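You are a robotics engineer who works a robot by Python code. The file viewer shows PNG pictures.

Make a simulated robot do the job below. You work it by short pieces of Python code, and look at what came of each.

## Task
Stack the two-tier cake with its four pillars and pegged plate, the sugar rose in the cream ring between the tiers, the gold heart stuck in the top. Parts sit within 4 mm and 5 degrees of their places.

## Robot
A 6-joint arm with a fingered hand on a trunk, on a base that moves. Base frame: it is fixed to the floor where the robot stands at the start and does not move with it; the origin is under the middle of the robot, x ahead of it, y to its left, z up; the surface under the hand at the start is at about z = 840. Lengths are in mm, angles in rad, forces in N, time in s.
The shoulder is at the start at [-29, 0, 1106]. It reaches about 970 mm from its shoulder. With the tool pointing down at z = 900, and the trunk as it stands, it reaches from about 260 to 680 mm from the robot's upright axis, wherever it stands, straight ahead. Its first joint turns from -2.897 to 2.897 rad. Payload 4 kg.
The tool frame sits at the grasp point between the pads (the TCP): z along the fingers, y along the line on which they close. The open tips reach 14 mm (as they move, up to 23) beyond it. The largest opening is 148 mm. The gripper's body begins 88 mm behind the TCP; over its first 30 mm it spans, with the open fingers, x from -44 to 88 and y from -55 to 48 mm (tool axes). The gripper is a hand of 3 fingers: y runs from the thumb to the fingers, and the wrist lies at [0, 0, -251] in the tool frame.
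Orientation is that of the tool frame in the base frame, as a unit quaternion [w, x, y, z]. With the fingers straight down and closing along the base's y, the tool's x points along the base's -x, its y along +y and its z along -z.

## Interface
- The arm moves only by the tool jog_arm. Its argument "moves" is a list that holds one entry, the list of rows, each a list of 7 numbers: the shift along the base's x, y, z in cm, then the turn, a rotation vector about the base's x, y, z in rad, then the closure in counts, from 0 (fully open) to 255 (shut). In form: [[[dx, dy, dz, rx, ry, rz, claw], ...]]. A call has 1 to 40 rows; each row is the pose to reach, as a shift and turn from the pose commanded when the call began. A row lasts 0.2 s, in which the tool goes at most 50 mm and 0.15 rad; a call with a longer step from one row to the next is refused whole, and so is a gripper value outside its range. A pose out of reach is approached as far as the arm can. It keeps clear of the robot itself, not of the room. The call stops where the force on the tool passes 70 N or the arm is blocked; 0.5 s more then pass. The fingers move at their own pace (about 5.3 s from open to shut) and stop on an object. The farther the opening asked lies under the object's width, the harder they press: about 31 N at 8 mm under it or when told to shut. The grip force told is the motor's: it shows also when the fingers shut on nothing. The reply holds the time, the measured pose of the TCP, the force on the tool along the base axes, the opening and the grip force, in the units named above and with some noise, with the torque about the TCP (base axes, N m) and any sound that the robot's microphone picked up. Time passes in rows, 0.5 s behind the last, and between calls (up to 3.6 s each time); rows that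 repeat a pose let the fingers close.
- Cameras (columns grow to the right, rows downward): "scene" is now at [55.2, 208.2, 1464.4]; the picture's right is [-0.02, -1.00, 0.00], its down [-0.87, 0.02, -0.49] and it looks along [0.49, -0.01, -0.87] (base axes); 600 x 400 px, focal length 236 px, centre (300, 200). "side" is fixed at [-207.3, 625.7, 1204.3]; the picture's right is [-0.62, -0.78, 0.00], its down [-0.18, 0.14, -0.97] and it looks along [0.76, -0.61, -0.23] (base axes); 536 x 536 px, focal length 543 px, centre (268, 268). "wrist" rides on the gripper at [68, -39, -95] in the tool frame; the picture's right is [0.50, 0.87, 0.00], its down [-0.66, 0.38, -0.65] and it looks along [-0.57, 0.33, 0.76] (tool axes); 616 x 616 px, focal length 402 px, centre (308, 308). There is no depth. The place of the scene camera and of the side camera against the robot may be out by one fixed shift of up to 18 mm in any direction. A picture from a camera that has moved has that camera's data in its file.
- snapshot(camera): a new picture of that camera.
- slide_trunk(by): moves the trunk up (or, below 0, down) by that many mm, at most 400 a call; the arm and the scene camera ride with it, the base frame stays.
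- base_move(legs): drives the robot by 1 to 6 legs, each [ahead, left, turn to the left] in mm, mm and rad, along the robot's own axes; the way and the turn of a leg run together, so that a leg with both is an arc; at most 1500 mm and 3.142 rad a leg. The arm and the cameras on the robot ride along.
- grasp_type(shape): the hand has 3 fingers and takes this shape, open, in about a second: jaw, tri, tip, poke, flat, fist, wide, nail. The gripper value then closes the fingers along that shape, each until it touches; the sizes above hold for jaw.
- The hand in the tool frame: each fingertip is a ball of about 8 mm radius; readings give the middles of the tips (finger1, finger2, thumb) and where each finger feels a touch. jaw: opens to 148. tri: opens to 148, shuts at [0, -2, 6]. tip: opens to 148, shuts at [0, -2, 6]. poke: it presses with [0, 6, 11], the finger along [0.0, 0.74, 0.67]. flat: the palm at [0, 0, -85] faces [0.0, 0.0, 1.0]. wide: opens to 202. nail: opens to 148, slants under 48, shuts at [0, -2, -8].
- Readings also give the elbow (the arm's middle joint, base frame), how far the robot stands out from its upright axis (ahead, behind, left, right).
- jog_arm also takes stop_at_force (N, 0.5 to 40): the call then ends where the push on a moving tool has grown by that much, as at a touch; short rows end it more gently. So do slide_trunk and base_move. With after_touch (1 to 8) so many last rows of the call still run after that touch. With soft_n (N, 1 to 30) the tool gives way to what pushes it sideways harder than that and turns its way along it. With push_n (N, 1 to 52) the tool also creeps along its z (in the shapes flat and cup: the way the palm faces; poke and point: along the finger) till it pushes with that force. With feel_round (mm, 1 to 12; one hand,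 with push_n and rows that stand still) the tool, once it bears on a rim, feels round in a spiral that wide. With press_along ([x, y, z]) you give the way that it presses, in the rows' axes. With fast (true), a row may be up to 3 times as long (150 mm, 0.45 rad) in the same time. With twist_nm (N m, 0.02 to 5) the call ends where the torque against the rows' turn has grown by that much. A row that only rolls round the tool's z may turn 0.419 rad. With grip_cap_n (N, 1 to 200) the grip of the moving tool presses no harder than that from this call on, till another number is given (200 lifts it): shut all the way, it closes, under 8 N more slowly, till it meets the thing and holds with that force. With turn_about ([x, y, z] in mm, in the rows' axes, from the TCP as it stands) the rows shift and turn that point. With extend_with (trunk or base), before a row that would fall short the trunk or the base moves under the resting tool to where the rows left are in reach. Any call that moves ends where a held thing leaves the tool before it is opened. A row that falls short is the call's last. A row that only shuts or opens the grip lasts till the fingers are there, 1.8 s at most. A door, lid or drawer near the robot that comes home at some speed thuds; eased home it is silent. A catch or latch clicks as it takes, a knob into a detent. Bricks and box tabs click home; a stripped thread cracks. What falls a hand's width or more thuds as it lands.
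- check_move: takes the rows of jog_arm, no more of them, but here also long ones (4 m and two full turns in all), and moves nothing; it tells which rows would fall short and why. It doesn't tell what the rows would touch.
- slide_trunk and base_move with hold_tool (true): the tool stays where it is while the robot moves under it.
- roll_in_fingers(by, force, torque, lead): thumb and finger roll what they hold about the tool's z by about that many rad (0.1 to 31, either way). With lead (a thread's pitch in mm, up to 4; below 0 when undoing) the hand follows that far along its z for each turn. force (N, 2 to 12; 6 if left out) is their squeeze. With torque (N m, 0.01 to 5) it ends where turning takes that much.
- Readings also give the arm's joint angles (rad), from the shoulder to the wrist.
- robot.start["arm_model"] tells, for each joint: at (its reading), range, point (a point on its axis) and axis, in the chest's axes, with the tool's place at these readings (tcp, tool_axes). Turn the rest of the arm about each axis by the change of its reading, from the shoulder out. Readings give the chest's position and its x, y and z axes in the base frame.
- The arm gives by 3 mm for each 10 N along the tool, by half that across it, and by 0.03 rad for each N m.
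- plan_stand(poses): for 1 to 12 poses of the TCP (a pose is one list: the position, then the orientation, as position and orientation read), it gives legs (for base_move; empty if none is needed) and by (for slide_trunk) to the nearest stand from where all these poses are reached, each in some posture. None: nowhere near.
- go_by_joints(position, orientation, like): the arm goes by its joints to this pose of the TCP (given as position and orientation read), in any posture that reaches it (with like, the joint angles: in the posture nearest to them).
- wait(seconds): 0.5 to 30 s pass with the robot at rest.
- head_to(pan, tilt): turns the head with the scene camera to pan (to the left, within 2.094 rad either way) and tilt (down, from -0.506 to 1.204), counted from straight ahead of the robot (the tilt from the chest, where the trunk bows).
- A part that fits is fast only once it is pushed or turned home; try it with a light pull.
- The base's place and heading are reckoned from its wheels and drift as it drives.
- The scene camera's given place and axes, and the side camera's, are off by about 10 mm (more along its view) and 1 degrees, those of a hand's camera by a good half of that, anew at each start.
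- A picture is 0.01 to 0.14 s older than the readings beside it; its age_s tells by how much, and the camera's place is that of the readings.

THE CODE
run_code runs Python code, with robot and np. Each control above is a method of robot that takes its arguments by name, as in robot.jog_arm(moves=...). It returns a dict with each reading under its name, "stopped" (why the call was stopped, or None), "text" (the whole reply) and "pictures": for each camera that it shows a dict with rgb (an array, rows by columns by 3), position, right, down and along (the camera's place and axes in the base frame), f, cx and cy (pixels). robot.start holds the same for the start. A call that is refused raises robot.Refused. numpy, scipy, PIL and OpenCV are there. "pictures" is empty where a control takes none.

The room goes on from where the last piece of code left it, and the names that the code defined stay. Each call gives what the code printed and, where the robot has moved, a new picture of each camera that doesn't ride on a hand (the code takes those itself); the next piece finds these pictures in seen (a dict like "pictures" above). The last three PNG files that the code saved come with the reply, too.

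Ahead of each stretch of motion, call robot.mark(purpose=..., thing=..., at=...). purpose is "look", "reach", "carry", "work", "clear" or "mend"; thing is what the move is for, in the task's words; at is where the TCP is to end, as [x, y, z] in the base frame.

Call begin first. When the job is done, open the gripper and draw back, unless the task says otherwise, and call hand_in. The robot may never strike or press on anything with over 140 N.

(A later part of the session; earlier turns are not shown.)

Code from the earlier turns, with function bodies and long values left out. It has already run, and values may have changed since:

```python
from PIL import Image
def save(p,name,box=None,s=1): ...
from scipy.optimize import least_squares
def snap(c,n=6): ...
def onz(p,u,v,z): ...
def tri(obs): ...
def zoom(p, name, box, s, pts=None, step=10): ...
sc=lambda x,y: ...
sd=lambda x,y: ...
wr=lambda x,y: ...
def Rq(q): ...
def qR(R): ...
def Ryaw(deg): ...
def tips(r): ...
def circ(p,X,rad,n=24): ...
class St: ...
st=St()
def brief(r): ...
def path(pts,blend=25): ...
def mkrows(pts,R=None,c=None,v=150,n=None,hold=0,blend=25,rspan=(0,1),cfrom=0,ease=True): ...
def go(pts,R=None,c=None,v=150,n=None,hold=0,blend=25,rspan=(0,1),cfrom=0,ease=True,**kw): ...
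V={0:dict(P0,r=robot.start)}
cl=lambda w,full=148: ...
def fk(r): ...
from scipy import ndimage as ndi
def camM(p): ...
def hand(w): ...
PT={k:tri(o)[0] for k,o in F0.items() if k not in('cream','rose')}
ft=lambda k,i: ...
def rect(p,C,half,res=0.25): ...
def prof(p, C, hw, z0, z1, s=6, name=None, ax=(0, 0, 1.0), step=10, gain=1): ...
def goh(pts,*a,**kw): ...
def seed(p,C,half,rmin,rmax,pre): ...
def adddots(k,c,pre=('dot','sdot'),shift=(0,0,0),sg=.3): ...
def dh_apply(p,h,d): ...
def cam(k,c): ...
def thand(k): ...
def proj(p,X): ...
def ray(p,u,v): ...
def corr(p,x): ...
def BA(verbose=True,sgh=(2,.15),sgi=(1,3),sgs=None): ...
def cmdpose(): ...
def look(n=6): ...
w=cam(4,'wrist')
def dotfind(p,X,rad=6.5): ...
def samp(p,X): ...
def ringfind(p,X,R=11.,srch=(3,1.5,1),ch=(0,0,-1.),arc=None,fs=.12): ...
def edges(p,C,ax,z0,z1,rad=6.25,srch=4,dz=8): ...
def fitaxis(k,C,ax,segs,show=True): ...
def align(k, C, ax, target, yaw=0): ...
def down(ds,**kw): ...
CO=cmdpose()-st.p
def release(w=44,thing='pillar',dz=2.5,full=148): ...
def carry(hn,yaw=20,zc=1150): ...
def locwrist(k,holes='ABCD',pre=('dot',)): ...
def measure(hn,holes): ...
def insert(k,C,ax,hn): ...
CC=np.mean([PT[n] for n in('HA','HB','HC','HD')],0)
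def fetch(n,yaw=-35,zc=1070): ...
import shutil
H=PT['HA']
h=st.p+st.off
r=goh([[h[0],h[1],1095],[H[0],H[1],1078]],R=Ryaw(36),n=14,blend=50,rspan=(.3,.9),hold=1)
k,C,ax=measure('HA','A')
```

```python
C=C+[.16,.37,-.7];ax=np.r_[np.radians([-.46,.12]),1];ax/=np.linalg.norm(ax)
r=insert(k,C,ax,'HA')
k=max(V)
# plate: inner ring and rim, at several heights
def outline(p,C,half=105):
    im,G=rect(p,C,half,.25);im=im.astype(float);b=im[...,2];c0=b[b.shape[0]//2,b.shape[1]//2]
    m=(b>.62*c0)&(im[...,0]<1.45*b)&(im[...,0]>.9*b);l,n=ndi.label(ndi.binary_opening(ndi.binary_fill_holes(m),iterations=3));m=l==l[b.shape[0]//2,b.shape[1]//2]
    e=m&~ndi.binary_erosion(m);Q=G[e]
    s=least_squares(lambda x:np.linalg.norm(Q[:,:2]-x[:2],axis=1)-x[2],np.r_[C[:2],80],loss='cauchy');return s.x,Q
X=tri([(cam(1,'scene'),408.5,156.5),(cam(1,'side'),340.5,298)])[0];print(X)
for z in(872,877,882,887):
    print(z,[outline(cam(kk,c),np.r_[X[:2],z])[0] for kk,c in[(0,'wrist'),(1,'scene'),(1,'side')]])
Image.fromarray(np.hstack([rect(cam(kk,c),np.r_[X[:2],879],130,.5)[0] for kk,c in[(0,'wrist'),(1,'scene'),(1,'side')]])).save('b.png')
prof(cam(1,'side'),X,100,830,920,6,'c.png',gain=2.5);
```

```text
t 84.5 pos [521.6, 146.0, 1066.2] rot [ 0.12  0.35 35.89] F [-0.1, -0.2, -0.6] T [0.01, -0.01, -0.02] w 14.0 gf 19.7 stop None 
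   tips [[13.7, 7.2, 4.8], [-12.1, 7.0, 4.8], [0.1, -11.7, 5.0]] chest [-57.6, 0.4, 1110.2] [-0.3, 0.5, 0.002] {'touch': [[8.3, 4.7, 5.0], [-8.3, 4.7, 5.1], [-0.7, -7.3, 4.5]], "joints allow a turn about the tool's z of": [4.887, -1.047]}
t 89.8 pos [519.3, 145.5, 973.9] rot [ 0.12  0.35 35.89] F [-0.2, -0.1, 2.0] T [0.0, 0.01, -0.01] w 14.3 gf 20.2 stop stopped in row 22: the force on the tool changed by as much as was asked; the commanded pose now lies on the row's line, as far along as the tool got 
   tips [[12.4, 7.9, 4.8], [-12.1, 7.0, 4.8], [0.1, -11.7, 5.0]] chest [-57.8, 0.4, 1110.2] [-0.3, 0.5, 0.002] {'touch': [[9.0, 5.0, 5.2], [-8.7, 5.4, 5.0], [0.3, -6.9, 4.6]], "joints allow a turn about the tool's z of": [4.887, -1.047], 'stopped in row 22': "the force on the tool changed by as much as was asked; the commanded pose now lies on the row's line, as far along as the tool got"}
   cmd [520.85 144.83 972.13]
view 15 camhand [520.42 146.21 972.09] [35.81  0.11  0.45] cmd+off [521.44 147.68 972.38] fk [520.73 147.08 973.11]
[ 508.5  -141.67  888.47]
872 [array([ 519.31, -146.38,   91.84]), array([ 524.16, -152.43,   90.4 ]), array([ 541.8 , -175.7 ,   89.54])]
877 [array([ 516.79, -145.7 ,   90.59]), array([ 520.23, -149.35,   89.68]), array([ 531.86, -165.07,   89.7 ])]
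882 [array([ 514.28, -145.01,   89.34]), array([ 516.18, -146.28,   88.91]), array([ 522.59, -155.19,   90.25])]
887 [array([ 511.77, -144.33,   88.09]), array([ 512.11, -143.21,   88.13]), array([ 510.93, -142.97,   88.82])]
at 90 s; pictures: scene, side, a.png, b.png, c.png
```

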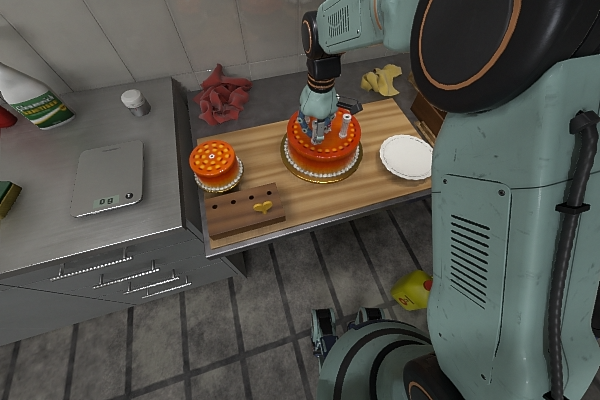

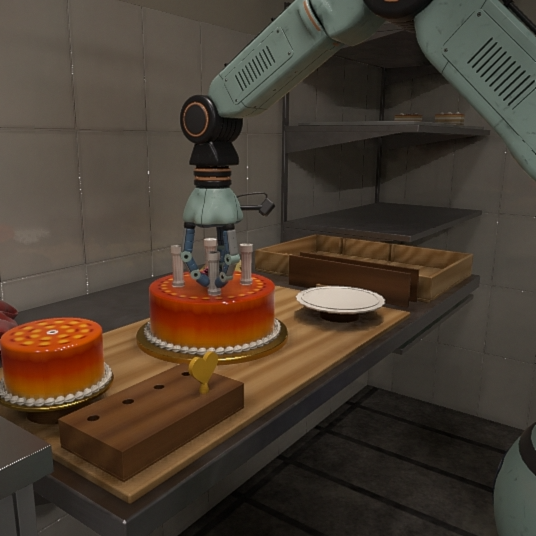

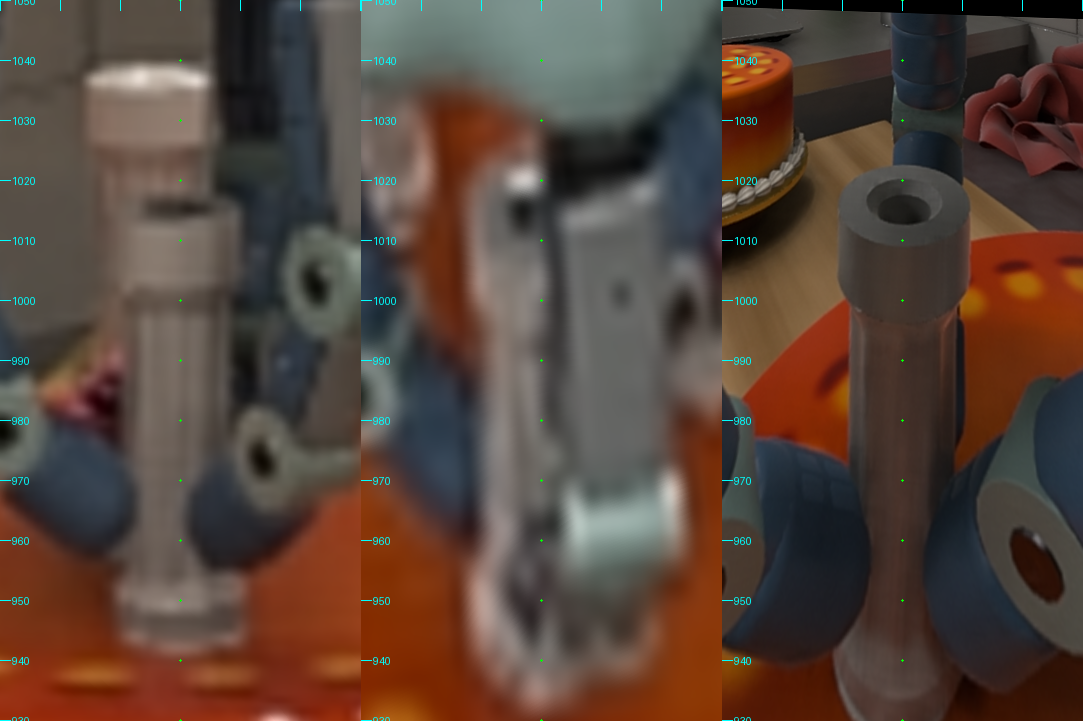

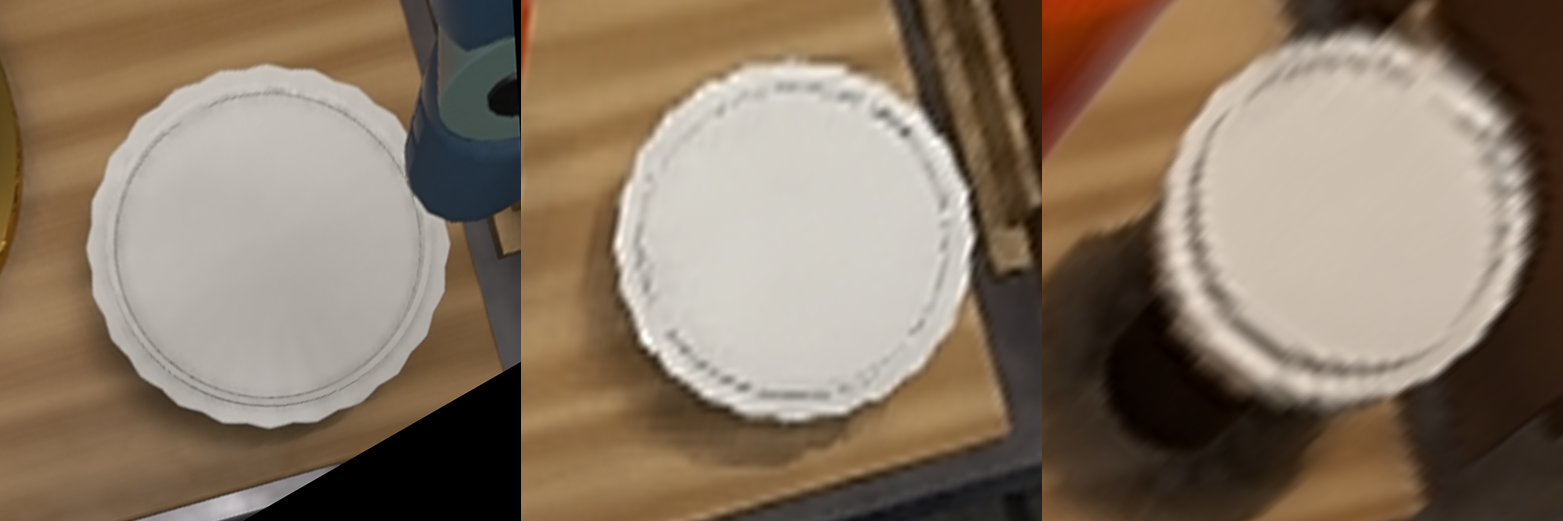

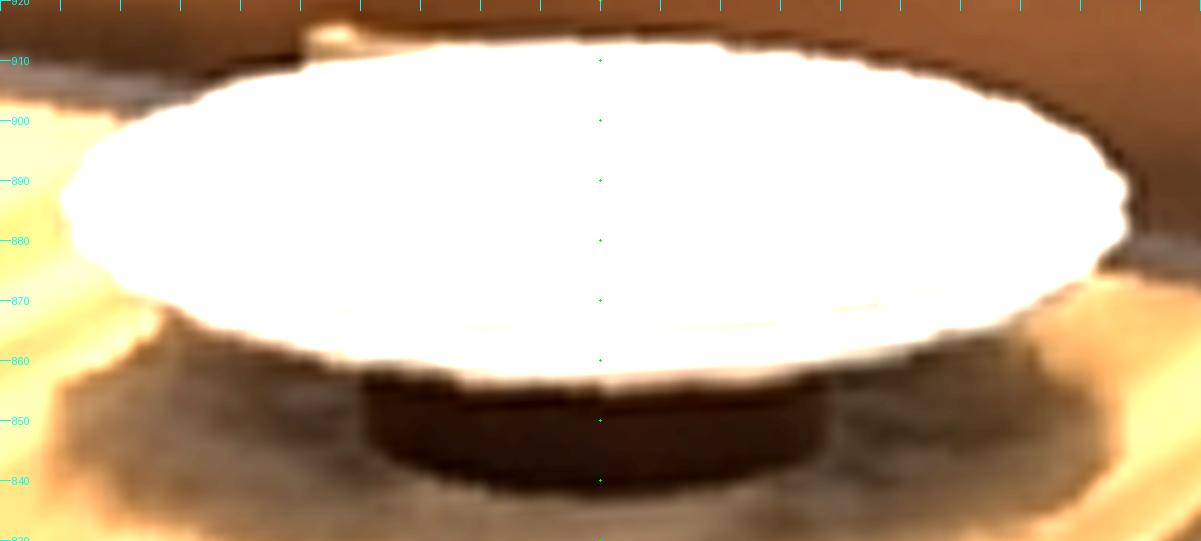

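```python
r=release(42,dz=.5);assert r['width']>34
PL=np.array([511.8,-143.7,887.])
robot.mark(purpose='reach',thing='pegged plate',at=[512,-144,882])
h=st.p+st.off
r=goh([[h[0],h[1],1075],[PL[0],PL[1],1075],[PL[0],PL[1],945]],R=Ryaw(-30),c=0,cfrom=.35,n=17,blend=45,rspan=(.2,.85))
r=robot.grasp_type(shape='wide');st.r=r;st.c=0;brief(r)
k=look()
w=cam(k,'wrist');t=np.radians(np.arange(0,360,5));ringpts=lambda C,R_:np.array(C)+R_*np.stack([np.cos(t),np.sin(t),0*t],-1)
zoom(w,'c.png',(0,0,616,616),2,proj(w,ringpts(PL,88)),50)
zoom(cam(k,'side'),'a.png',(130,200,430,370),4)
zoom(cam(k,'scene'),'b.png',(270,80,470,200),6)
```

```text
t 91.7 pos [519.5, 145.5, 973.6] rot [ 0.12  0.35 35.89] F [-0.2, 0.1, 0.9] T [0.0, -0.02, 0.02] w 44.0 gf 0.1 stop None 
   tips [[25.4, 15.4, 4.4], [-25.6, 13.6, 5.8], [-0.1, -29.0, 5.3]] chest [-57.6, 0.4, 1110.2] [-0.3, 0.5, 0.002] {'mean force': [-0.1, 0.06, -0.13], "joints allow a turn about the tool's z of": [4.887, -1.047]}
Traceback (most recent call last):
  File "code27", line 6, in <module>
    r=goh([[h[0],h[1],1075],[PL[0],PL[1],1075],[PL[0],PL[1],945]],R=Ryaw(-30),c=0,cfrom=.35,n=17,blend=45,rspan=(.2,.85))
  File "code10", line 3, in goh
    def goh(pts,*a,**kw): return go(np.array(pts,float)-st.off,*a,**kw)
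                                 ~~^^^^^^^^^^^^^^^^^^^^^^^^^^^^^^^^^^^^
  File "code5", line 36, in go
    r=robot.jog_arm(moves=[rows],**kw)
Refused: row 8 steps farther than a row can; nothing moved
at 92 s; pictures: scene, side
```

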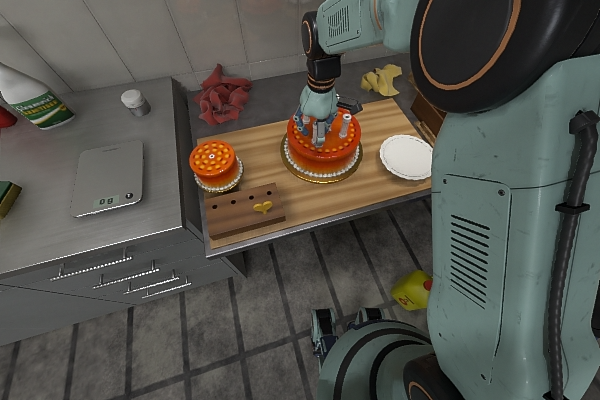

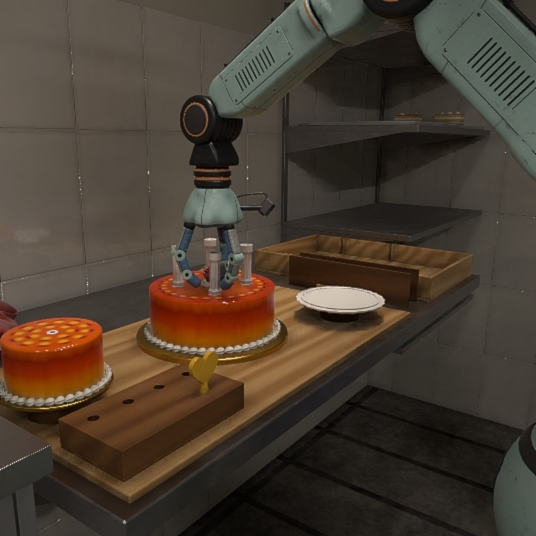

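```python
r=goh([[h[0],h[1],1075],[PL[0],PL[1],1075],[PL[0],PL[1],955]],R=Ryaw(-30),c=0,cfrom=.35,n=19,blend=45,rspan=(.2,.88))
r=robot.grasp_type(shape='wide');st.r=r;st.c=0;brief(r)
k=look();print(cmdpose()-st.p,CO)
w=cam(k,'wrist');tt=np.radians(np.arange(0,360,5));ringpts=lambda C,R_:np.array(C)+R_*np.stack([np.cos(tt),np.sin(tt),0*tt],-1)
zoom(w,'c.png',(0,0,616,616),2,proj(w,ringpts(PL,88)),50)
zoom(cam(k,'side'),'a.png',(130,200,430,370),4)
zoom(cam(k,'scene'),'b.png',(270,80,470,200),6)
```

```text
t 95.9 pos [512.1, -144.9, 956.5] rot [  0.     0.12 -29.91] F [0.4, 0.0, 0.4] T [-0.02, 0.0, 0.02] w 147.6 gf 0.1 stop None 
   tips [[70.8, 40.5, 6.4], [-71.2, 40.7, 5.8], [0.2, -81.9, 6.5]] chest [-57.7, 0.4, 1110.2] [-0.3, 0.5, 0.002] {"joints allow a turn about the tool's z of": [4.363, -1.571]}
t 96.8 pos [512.0, -144.8, 956.7] rot [  0.     0.12 -29.91] F [0.3, -0.3, -0.1] T [0.02, -0.01, 0.01] w 199.9 gf 0.0 stop None 
   tips [[93.8, 53.4, -9.9], [-95.6, 54.3, -10.9], [0.2, -109.2, -12.2]] chest [-57.6, 0.4, 1110.2] [-0.3, 0.5, 0.002] {}
view 16 camhand [ 511.14 -144.56  956.06] [-29.94   0.04   0.11] cmd+off [ 511.8 -143.7  955. ] fk [ 511.58 -143.4   956.1 ]
[0.41 1.64 1.58] [0.06 1.34 1.2 ]
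at 97 s; pictures: scene, side, c.png, a.png, b.png
```

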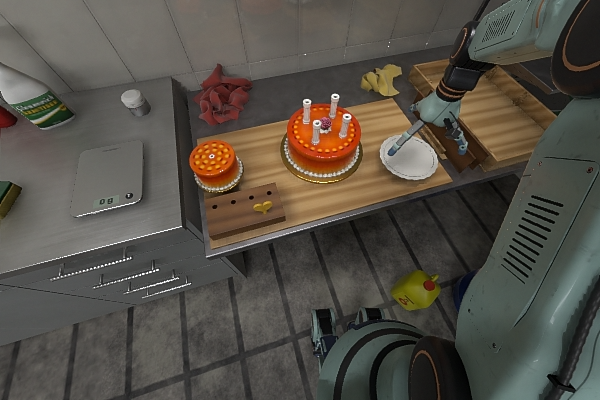

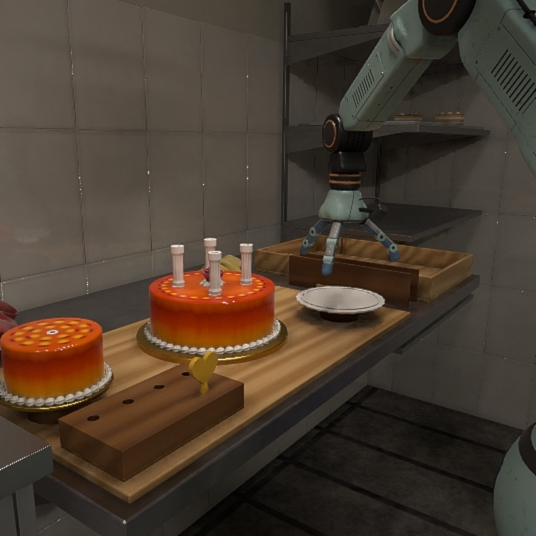

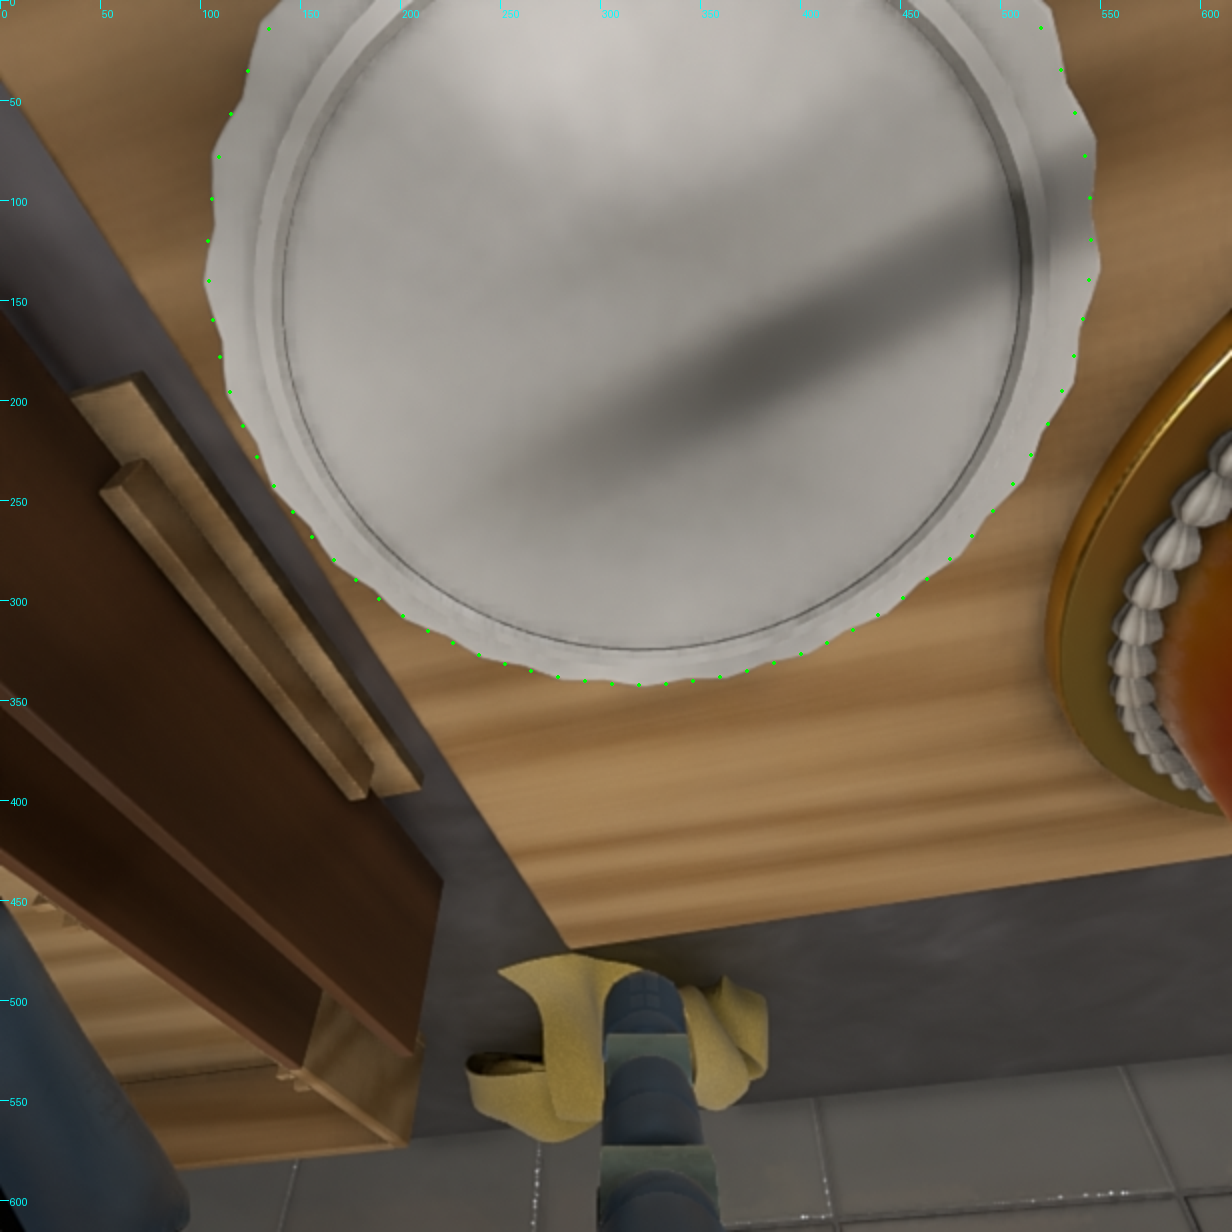

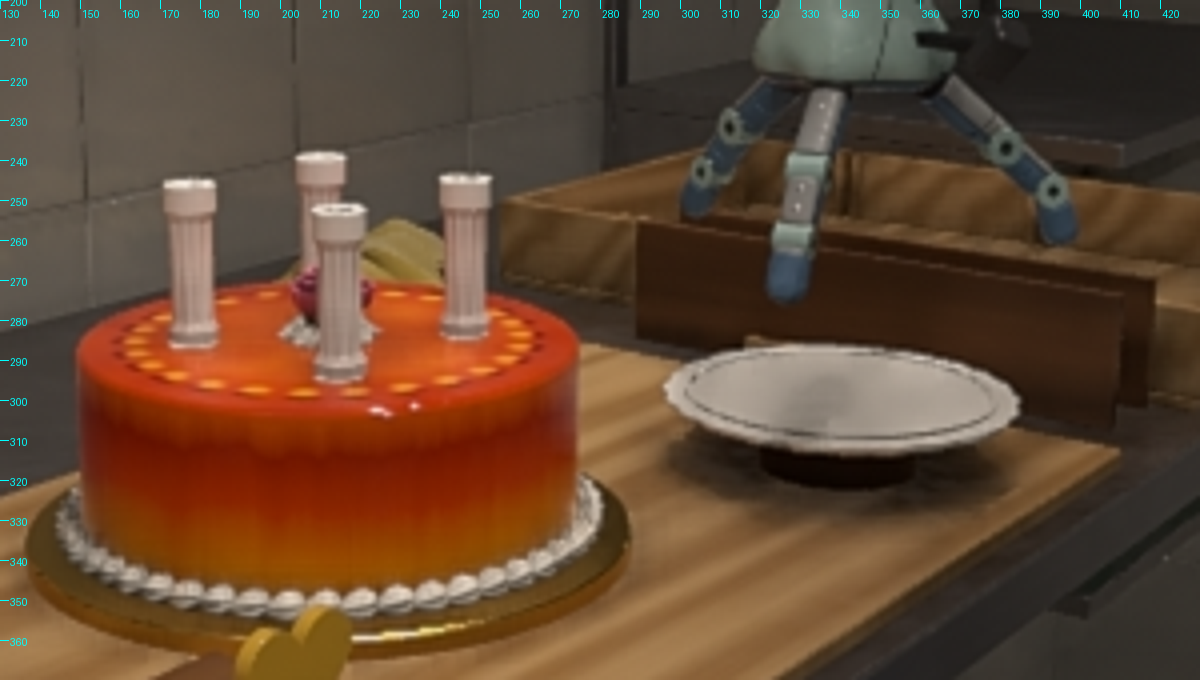

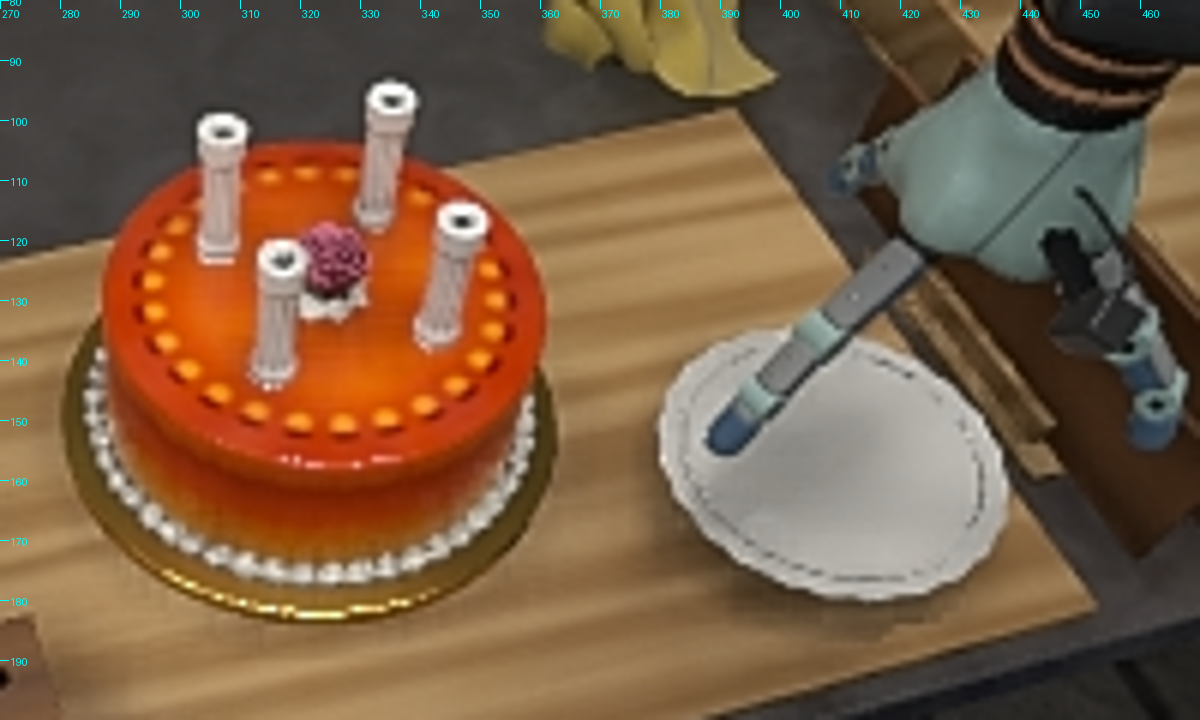

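```python
A_=tri([(cam(k,'side'),289,255.5),(w,206.5,527.5)]);B_=tri([(cam(k,'side'),410.5,273),(cam(0,'scene'),475.5,158)]);print(A_,B_)
d=(A_[0]-B_[0])[:2];d/=np.linalg.norm(d);T=st.h[0]+st.h[1].apply(r['fingertips'])
cle=[abs(d[0]*(t-B_[0])[1]-d[1]*(t-B_[0])[0]) for t in T];print('tips from holder',cle)
assert min(cle)>25
r=goh([511.8,-143.2,881],n=6)
r=goh([511.8,-143.2,881],c=255,n=1,hold=3,grip_cap_n=12)
print(r['text'])
k=look()
zoom(cam(k,'wrist'),'c.png',(0,0,616,616),2,proj(cam(k,'wrist'),ringpts(PL,88)),50)
zoom(cam(k,'side'),'a.png',(280,240,410,335),9)
zoom(cam(k,'scene'),'b.png',(360,100,470,200),9)
```

```text
(array([ 771.17, -229.73,  918.97]), [array([-0.14, -0.39]), array([-0.04, -1.47])]) (array([ 473.27, -314.37,  921.38]), [array([-0.17, -0.03]), array([0.1 , 0.09])])
tips from holder [np.float64(258.1597540958104), np.float64(122.99071262514141), np.float64(77.70022240869285)]
t 98.4 pos [510.5, -144.4, 883.0] rot [  0.     0.23 -29.91] F [0.8, 0.2, -0.1] T [0.03, -0.01, -0.01] w 201.3 gf 0.0 stop None 
   tips [[96.5, 54.5, -12.2], [-95.8, 55.1, -12.3], [-0.5, -108.7, -13.3]] chest [-57.6, 0.4, 1110.2] [-0.3, 0.5, 0.002] {"joints allow a turn about the tool's z of": [4.363, -1.571]}
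t 100.6 pos [511.3, -143.9, 883.9] rot [  0.12   0.23 -30.02] F [0.6, 0.4, 4.0] T [0.01, -0.03, -0.07] w 174.0 gf 11.3 stop None 
   tips [[81.9, 47.1, -1.5], [-81.0, 45.6, -1.0], [0.0, -91.9, -1.1]] chest [-57.8, 0.6, 1110.2] [-0.3, 0.5, 0.002] {'mean force': [0.18, 0.28, 1.37], 'touch': [[76.2, 43.3, -6.7], [-74.3, 44.4, -6.7], [-1.2, -85.5, -5.8]], "joints allow a turn about the tool's z of": [4.363, -1.571]}
clock: 100.6
position: [511.3, -143.9, 883.9]
orientation: [-0.002, 0.259, 0.966, 0.001]
wrist_force: [0.6, 0.4, 4.0]
mean force: [0.18, 0.28, 1.37]
wrist_torque: [0.01, -0.03, -0.07]
width: 174.0
gripper_force: 11.3
shape: wide
fingertips: [[81.9, 47.1, -1.5], [-81.0, 45.6, -1.0], [0.0, -91.9, -1.1]]
touch: [[76.2, 43.3, -6.7], [-74.3, 44.4, -6.7], [-1.2, -85.5, -5.8]]
joint angles: [0.265, 0.62, 0.0, 1.585, 0.058, 0.796, -1.351]
elbow: [251.5, -68.5, 1351.1]
joints allow a turn about the tool's z of: [4.363, -1.571]
trunk travel left (down, up): [-258.0, 59.0]
robot x, y, heading: [-0.3, 0.5, 0.002]
stands out: [613.0, 289.0, 336.0, 260.0]
chest position: [-57.8, 0.6, 1110.2]
chest axes: [[0.9889, 0.0, -0.1484], [0.0, 1.0, -0.0002], [0.1484, 0.0002, 0.9889]]
head pan, tilt: [-0.023, 1.063]
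view 17 camhand [ 511.23 -143.82  882.02] [-29.91   0.15   0.06] cmd+off [ 511.8 -143.2  881. ] fk [ 511.11 -141.91  882.99]
at 101 s; pictures: scene, side, c.png, a.png, b.png
```

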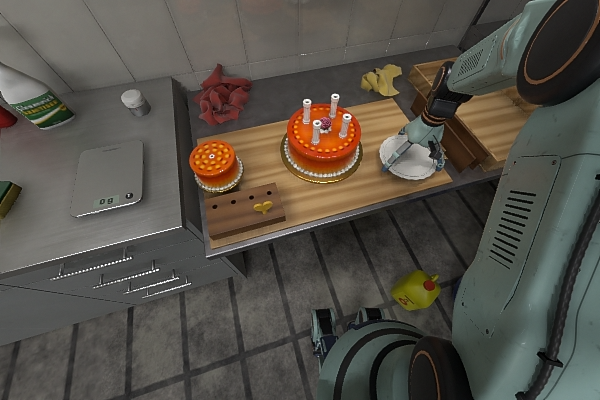

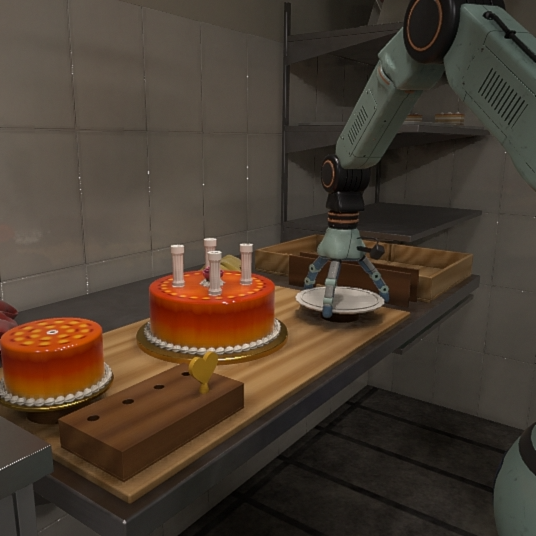

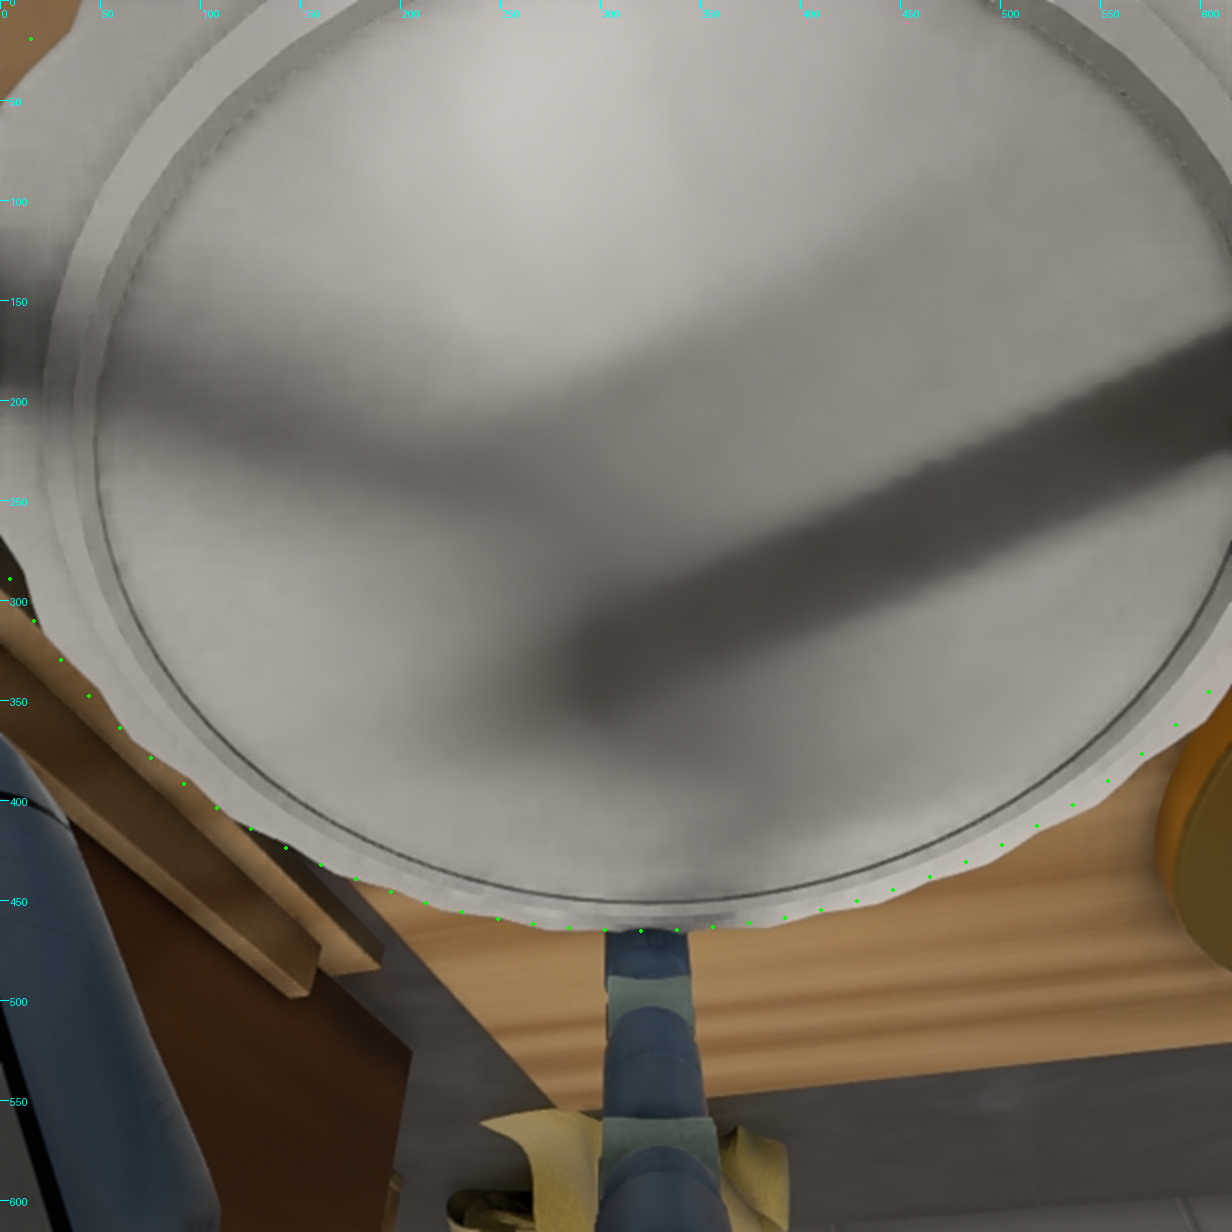

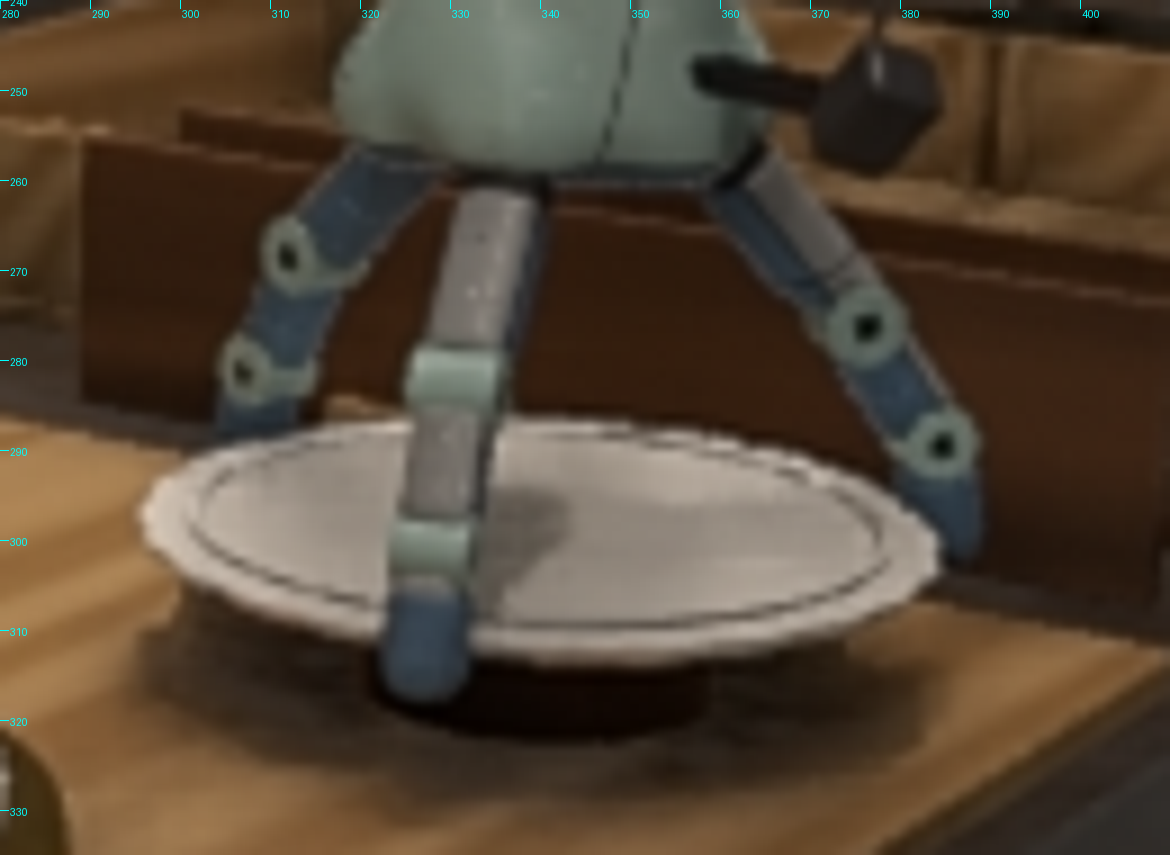

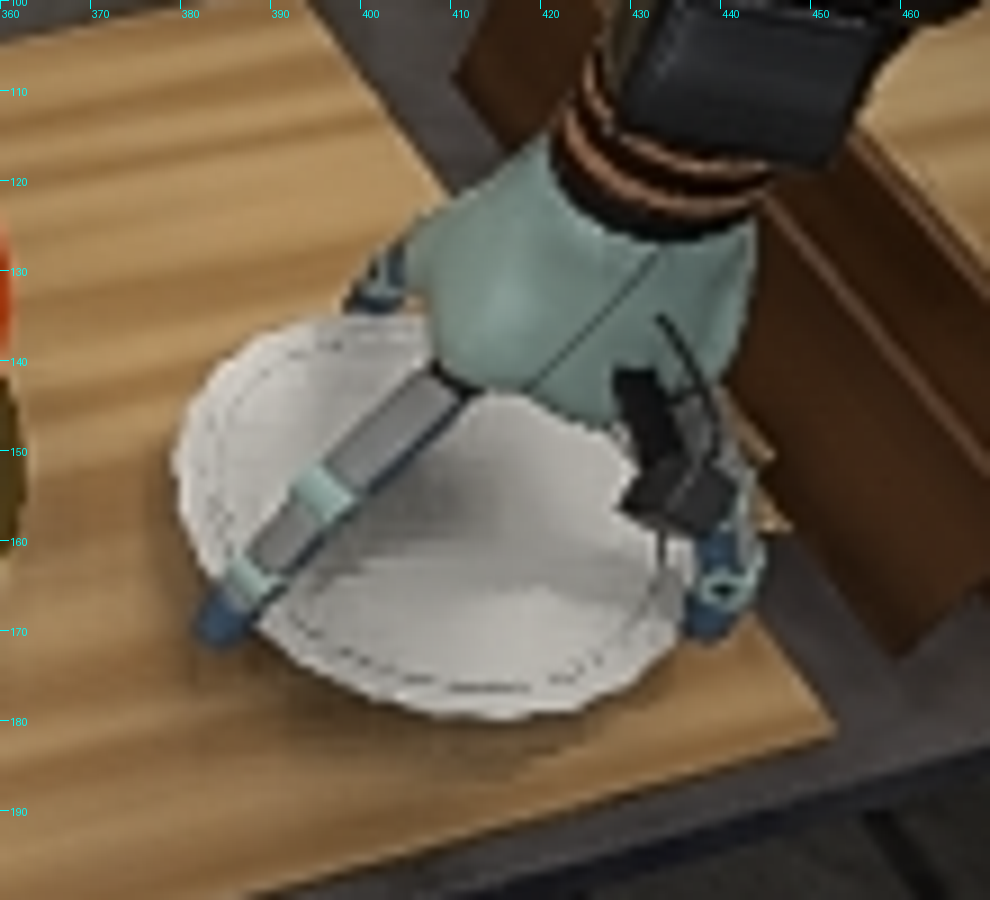

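```python
robot.mark(purpose='carry',thing='pegged plate',at=[float(CC[0]),float(CC[1]),1012])
r=goh([511.8,-143.2,911],n=4)
assert not r['stopped'] and r['width']>168 and len(r['touch'])==3
r=goh([[511.8,-143.2,1085],[CC[0],CC[1],1095]],n=17,blend=70,hold=2)
k=look(12)
zoom(cam(k,'wrist'),'c.png',(0,0,616,616),2,None,50)
prof(cam(k,'side'),CC,110,1000,1140,6,'a.png',gain=1.5)
zoom(cam(k,'scene'),'b.png',(270,30,390,150),9)
```

```text
t 101.7 pos [511.6, -145.5, 911.8] rot [  0.     0.12 -29.8 ] F [-0.1, -0.3, -1.0] T [0.02, 0.03, 0.0] w 173.7 gf 12.4 stop None 
   tips [[79.9, 45.9, -1.4], [-81.0, 45.6, -1.0], [0.0, -91.9, -1.1]] chest [-57.6, 0.5, 1110.2] [-0.3, 0.5, 0.002] {'touch': [[76.0, 42.6, -4.5], [-75.0, 43.9, -4.9], [-0.8, -86.9, -5.0]], "joints allow a turn about the tool's z of": [4.363, -1.571]}
t 105.6 pos [572.4, 119.1, 1094.4] rot [  0.     0.12 -29.8 ] F [-0.3, 1.4, -1.6] T [-0.04, 0.02, 0.01] w 174.0 gf 12.4 stop None 
   tips [[80.9, 45.8, -0.6], [-81.0, 45.6, -1.0], [-0.4, -92.8, -1.0]] chest [-57.6, 0.4, 1110.2] [-0.3, 0.5, 0.002] {'mean force': [-0.23, -0.13, -0.81], 'touch': [[76.1, 42.5, -3.4], [-74.8, 43.4, -5.2], [-1.0, -86.6, -5.5]], "joints allow a turn about the tool's z of": [3.84, -2.094]}
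view 18 camhand [ 572.6   119.61 1093.12] [-30.     0.12   0.13] cmd+off [ 571.91  118.51 1095.  ] fk [ 572.3   119.89 1093.49]
at 106 s; pictures: scene, side, c.png, a.png, b.png
```

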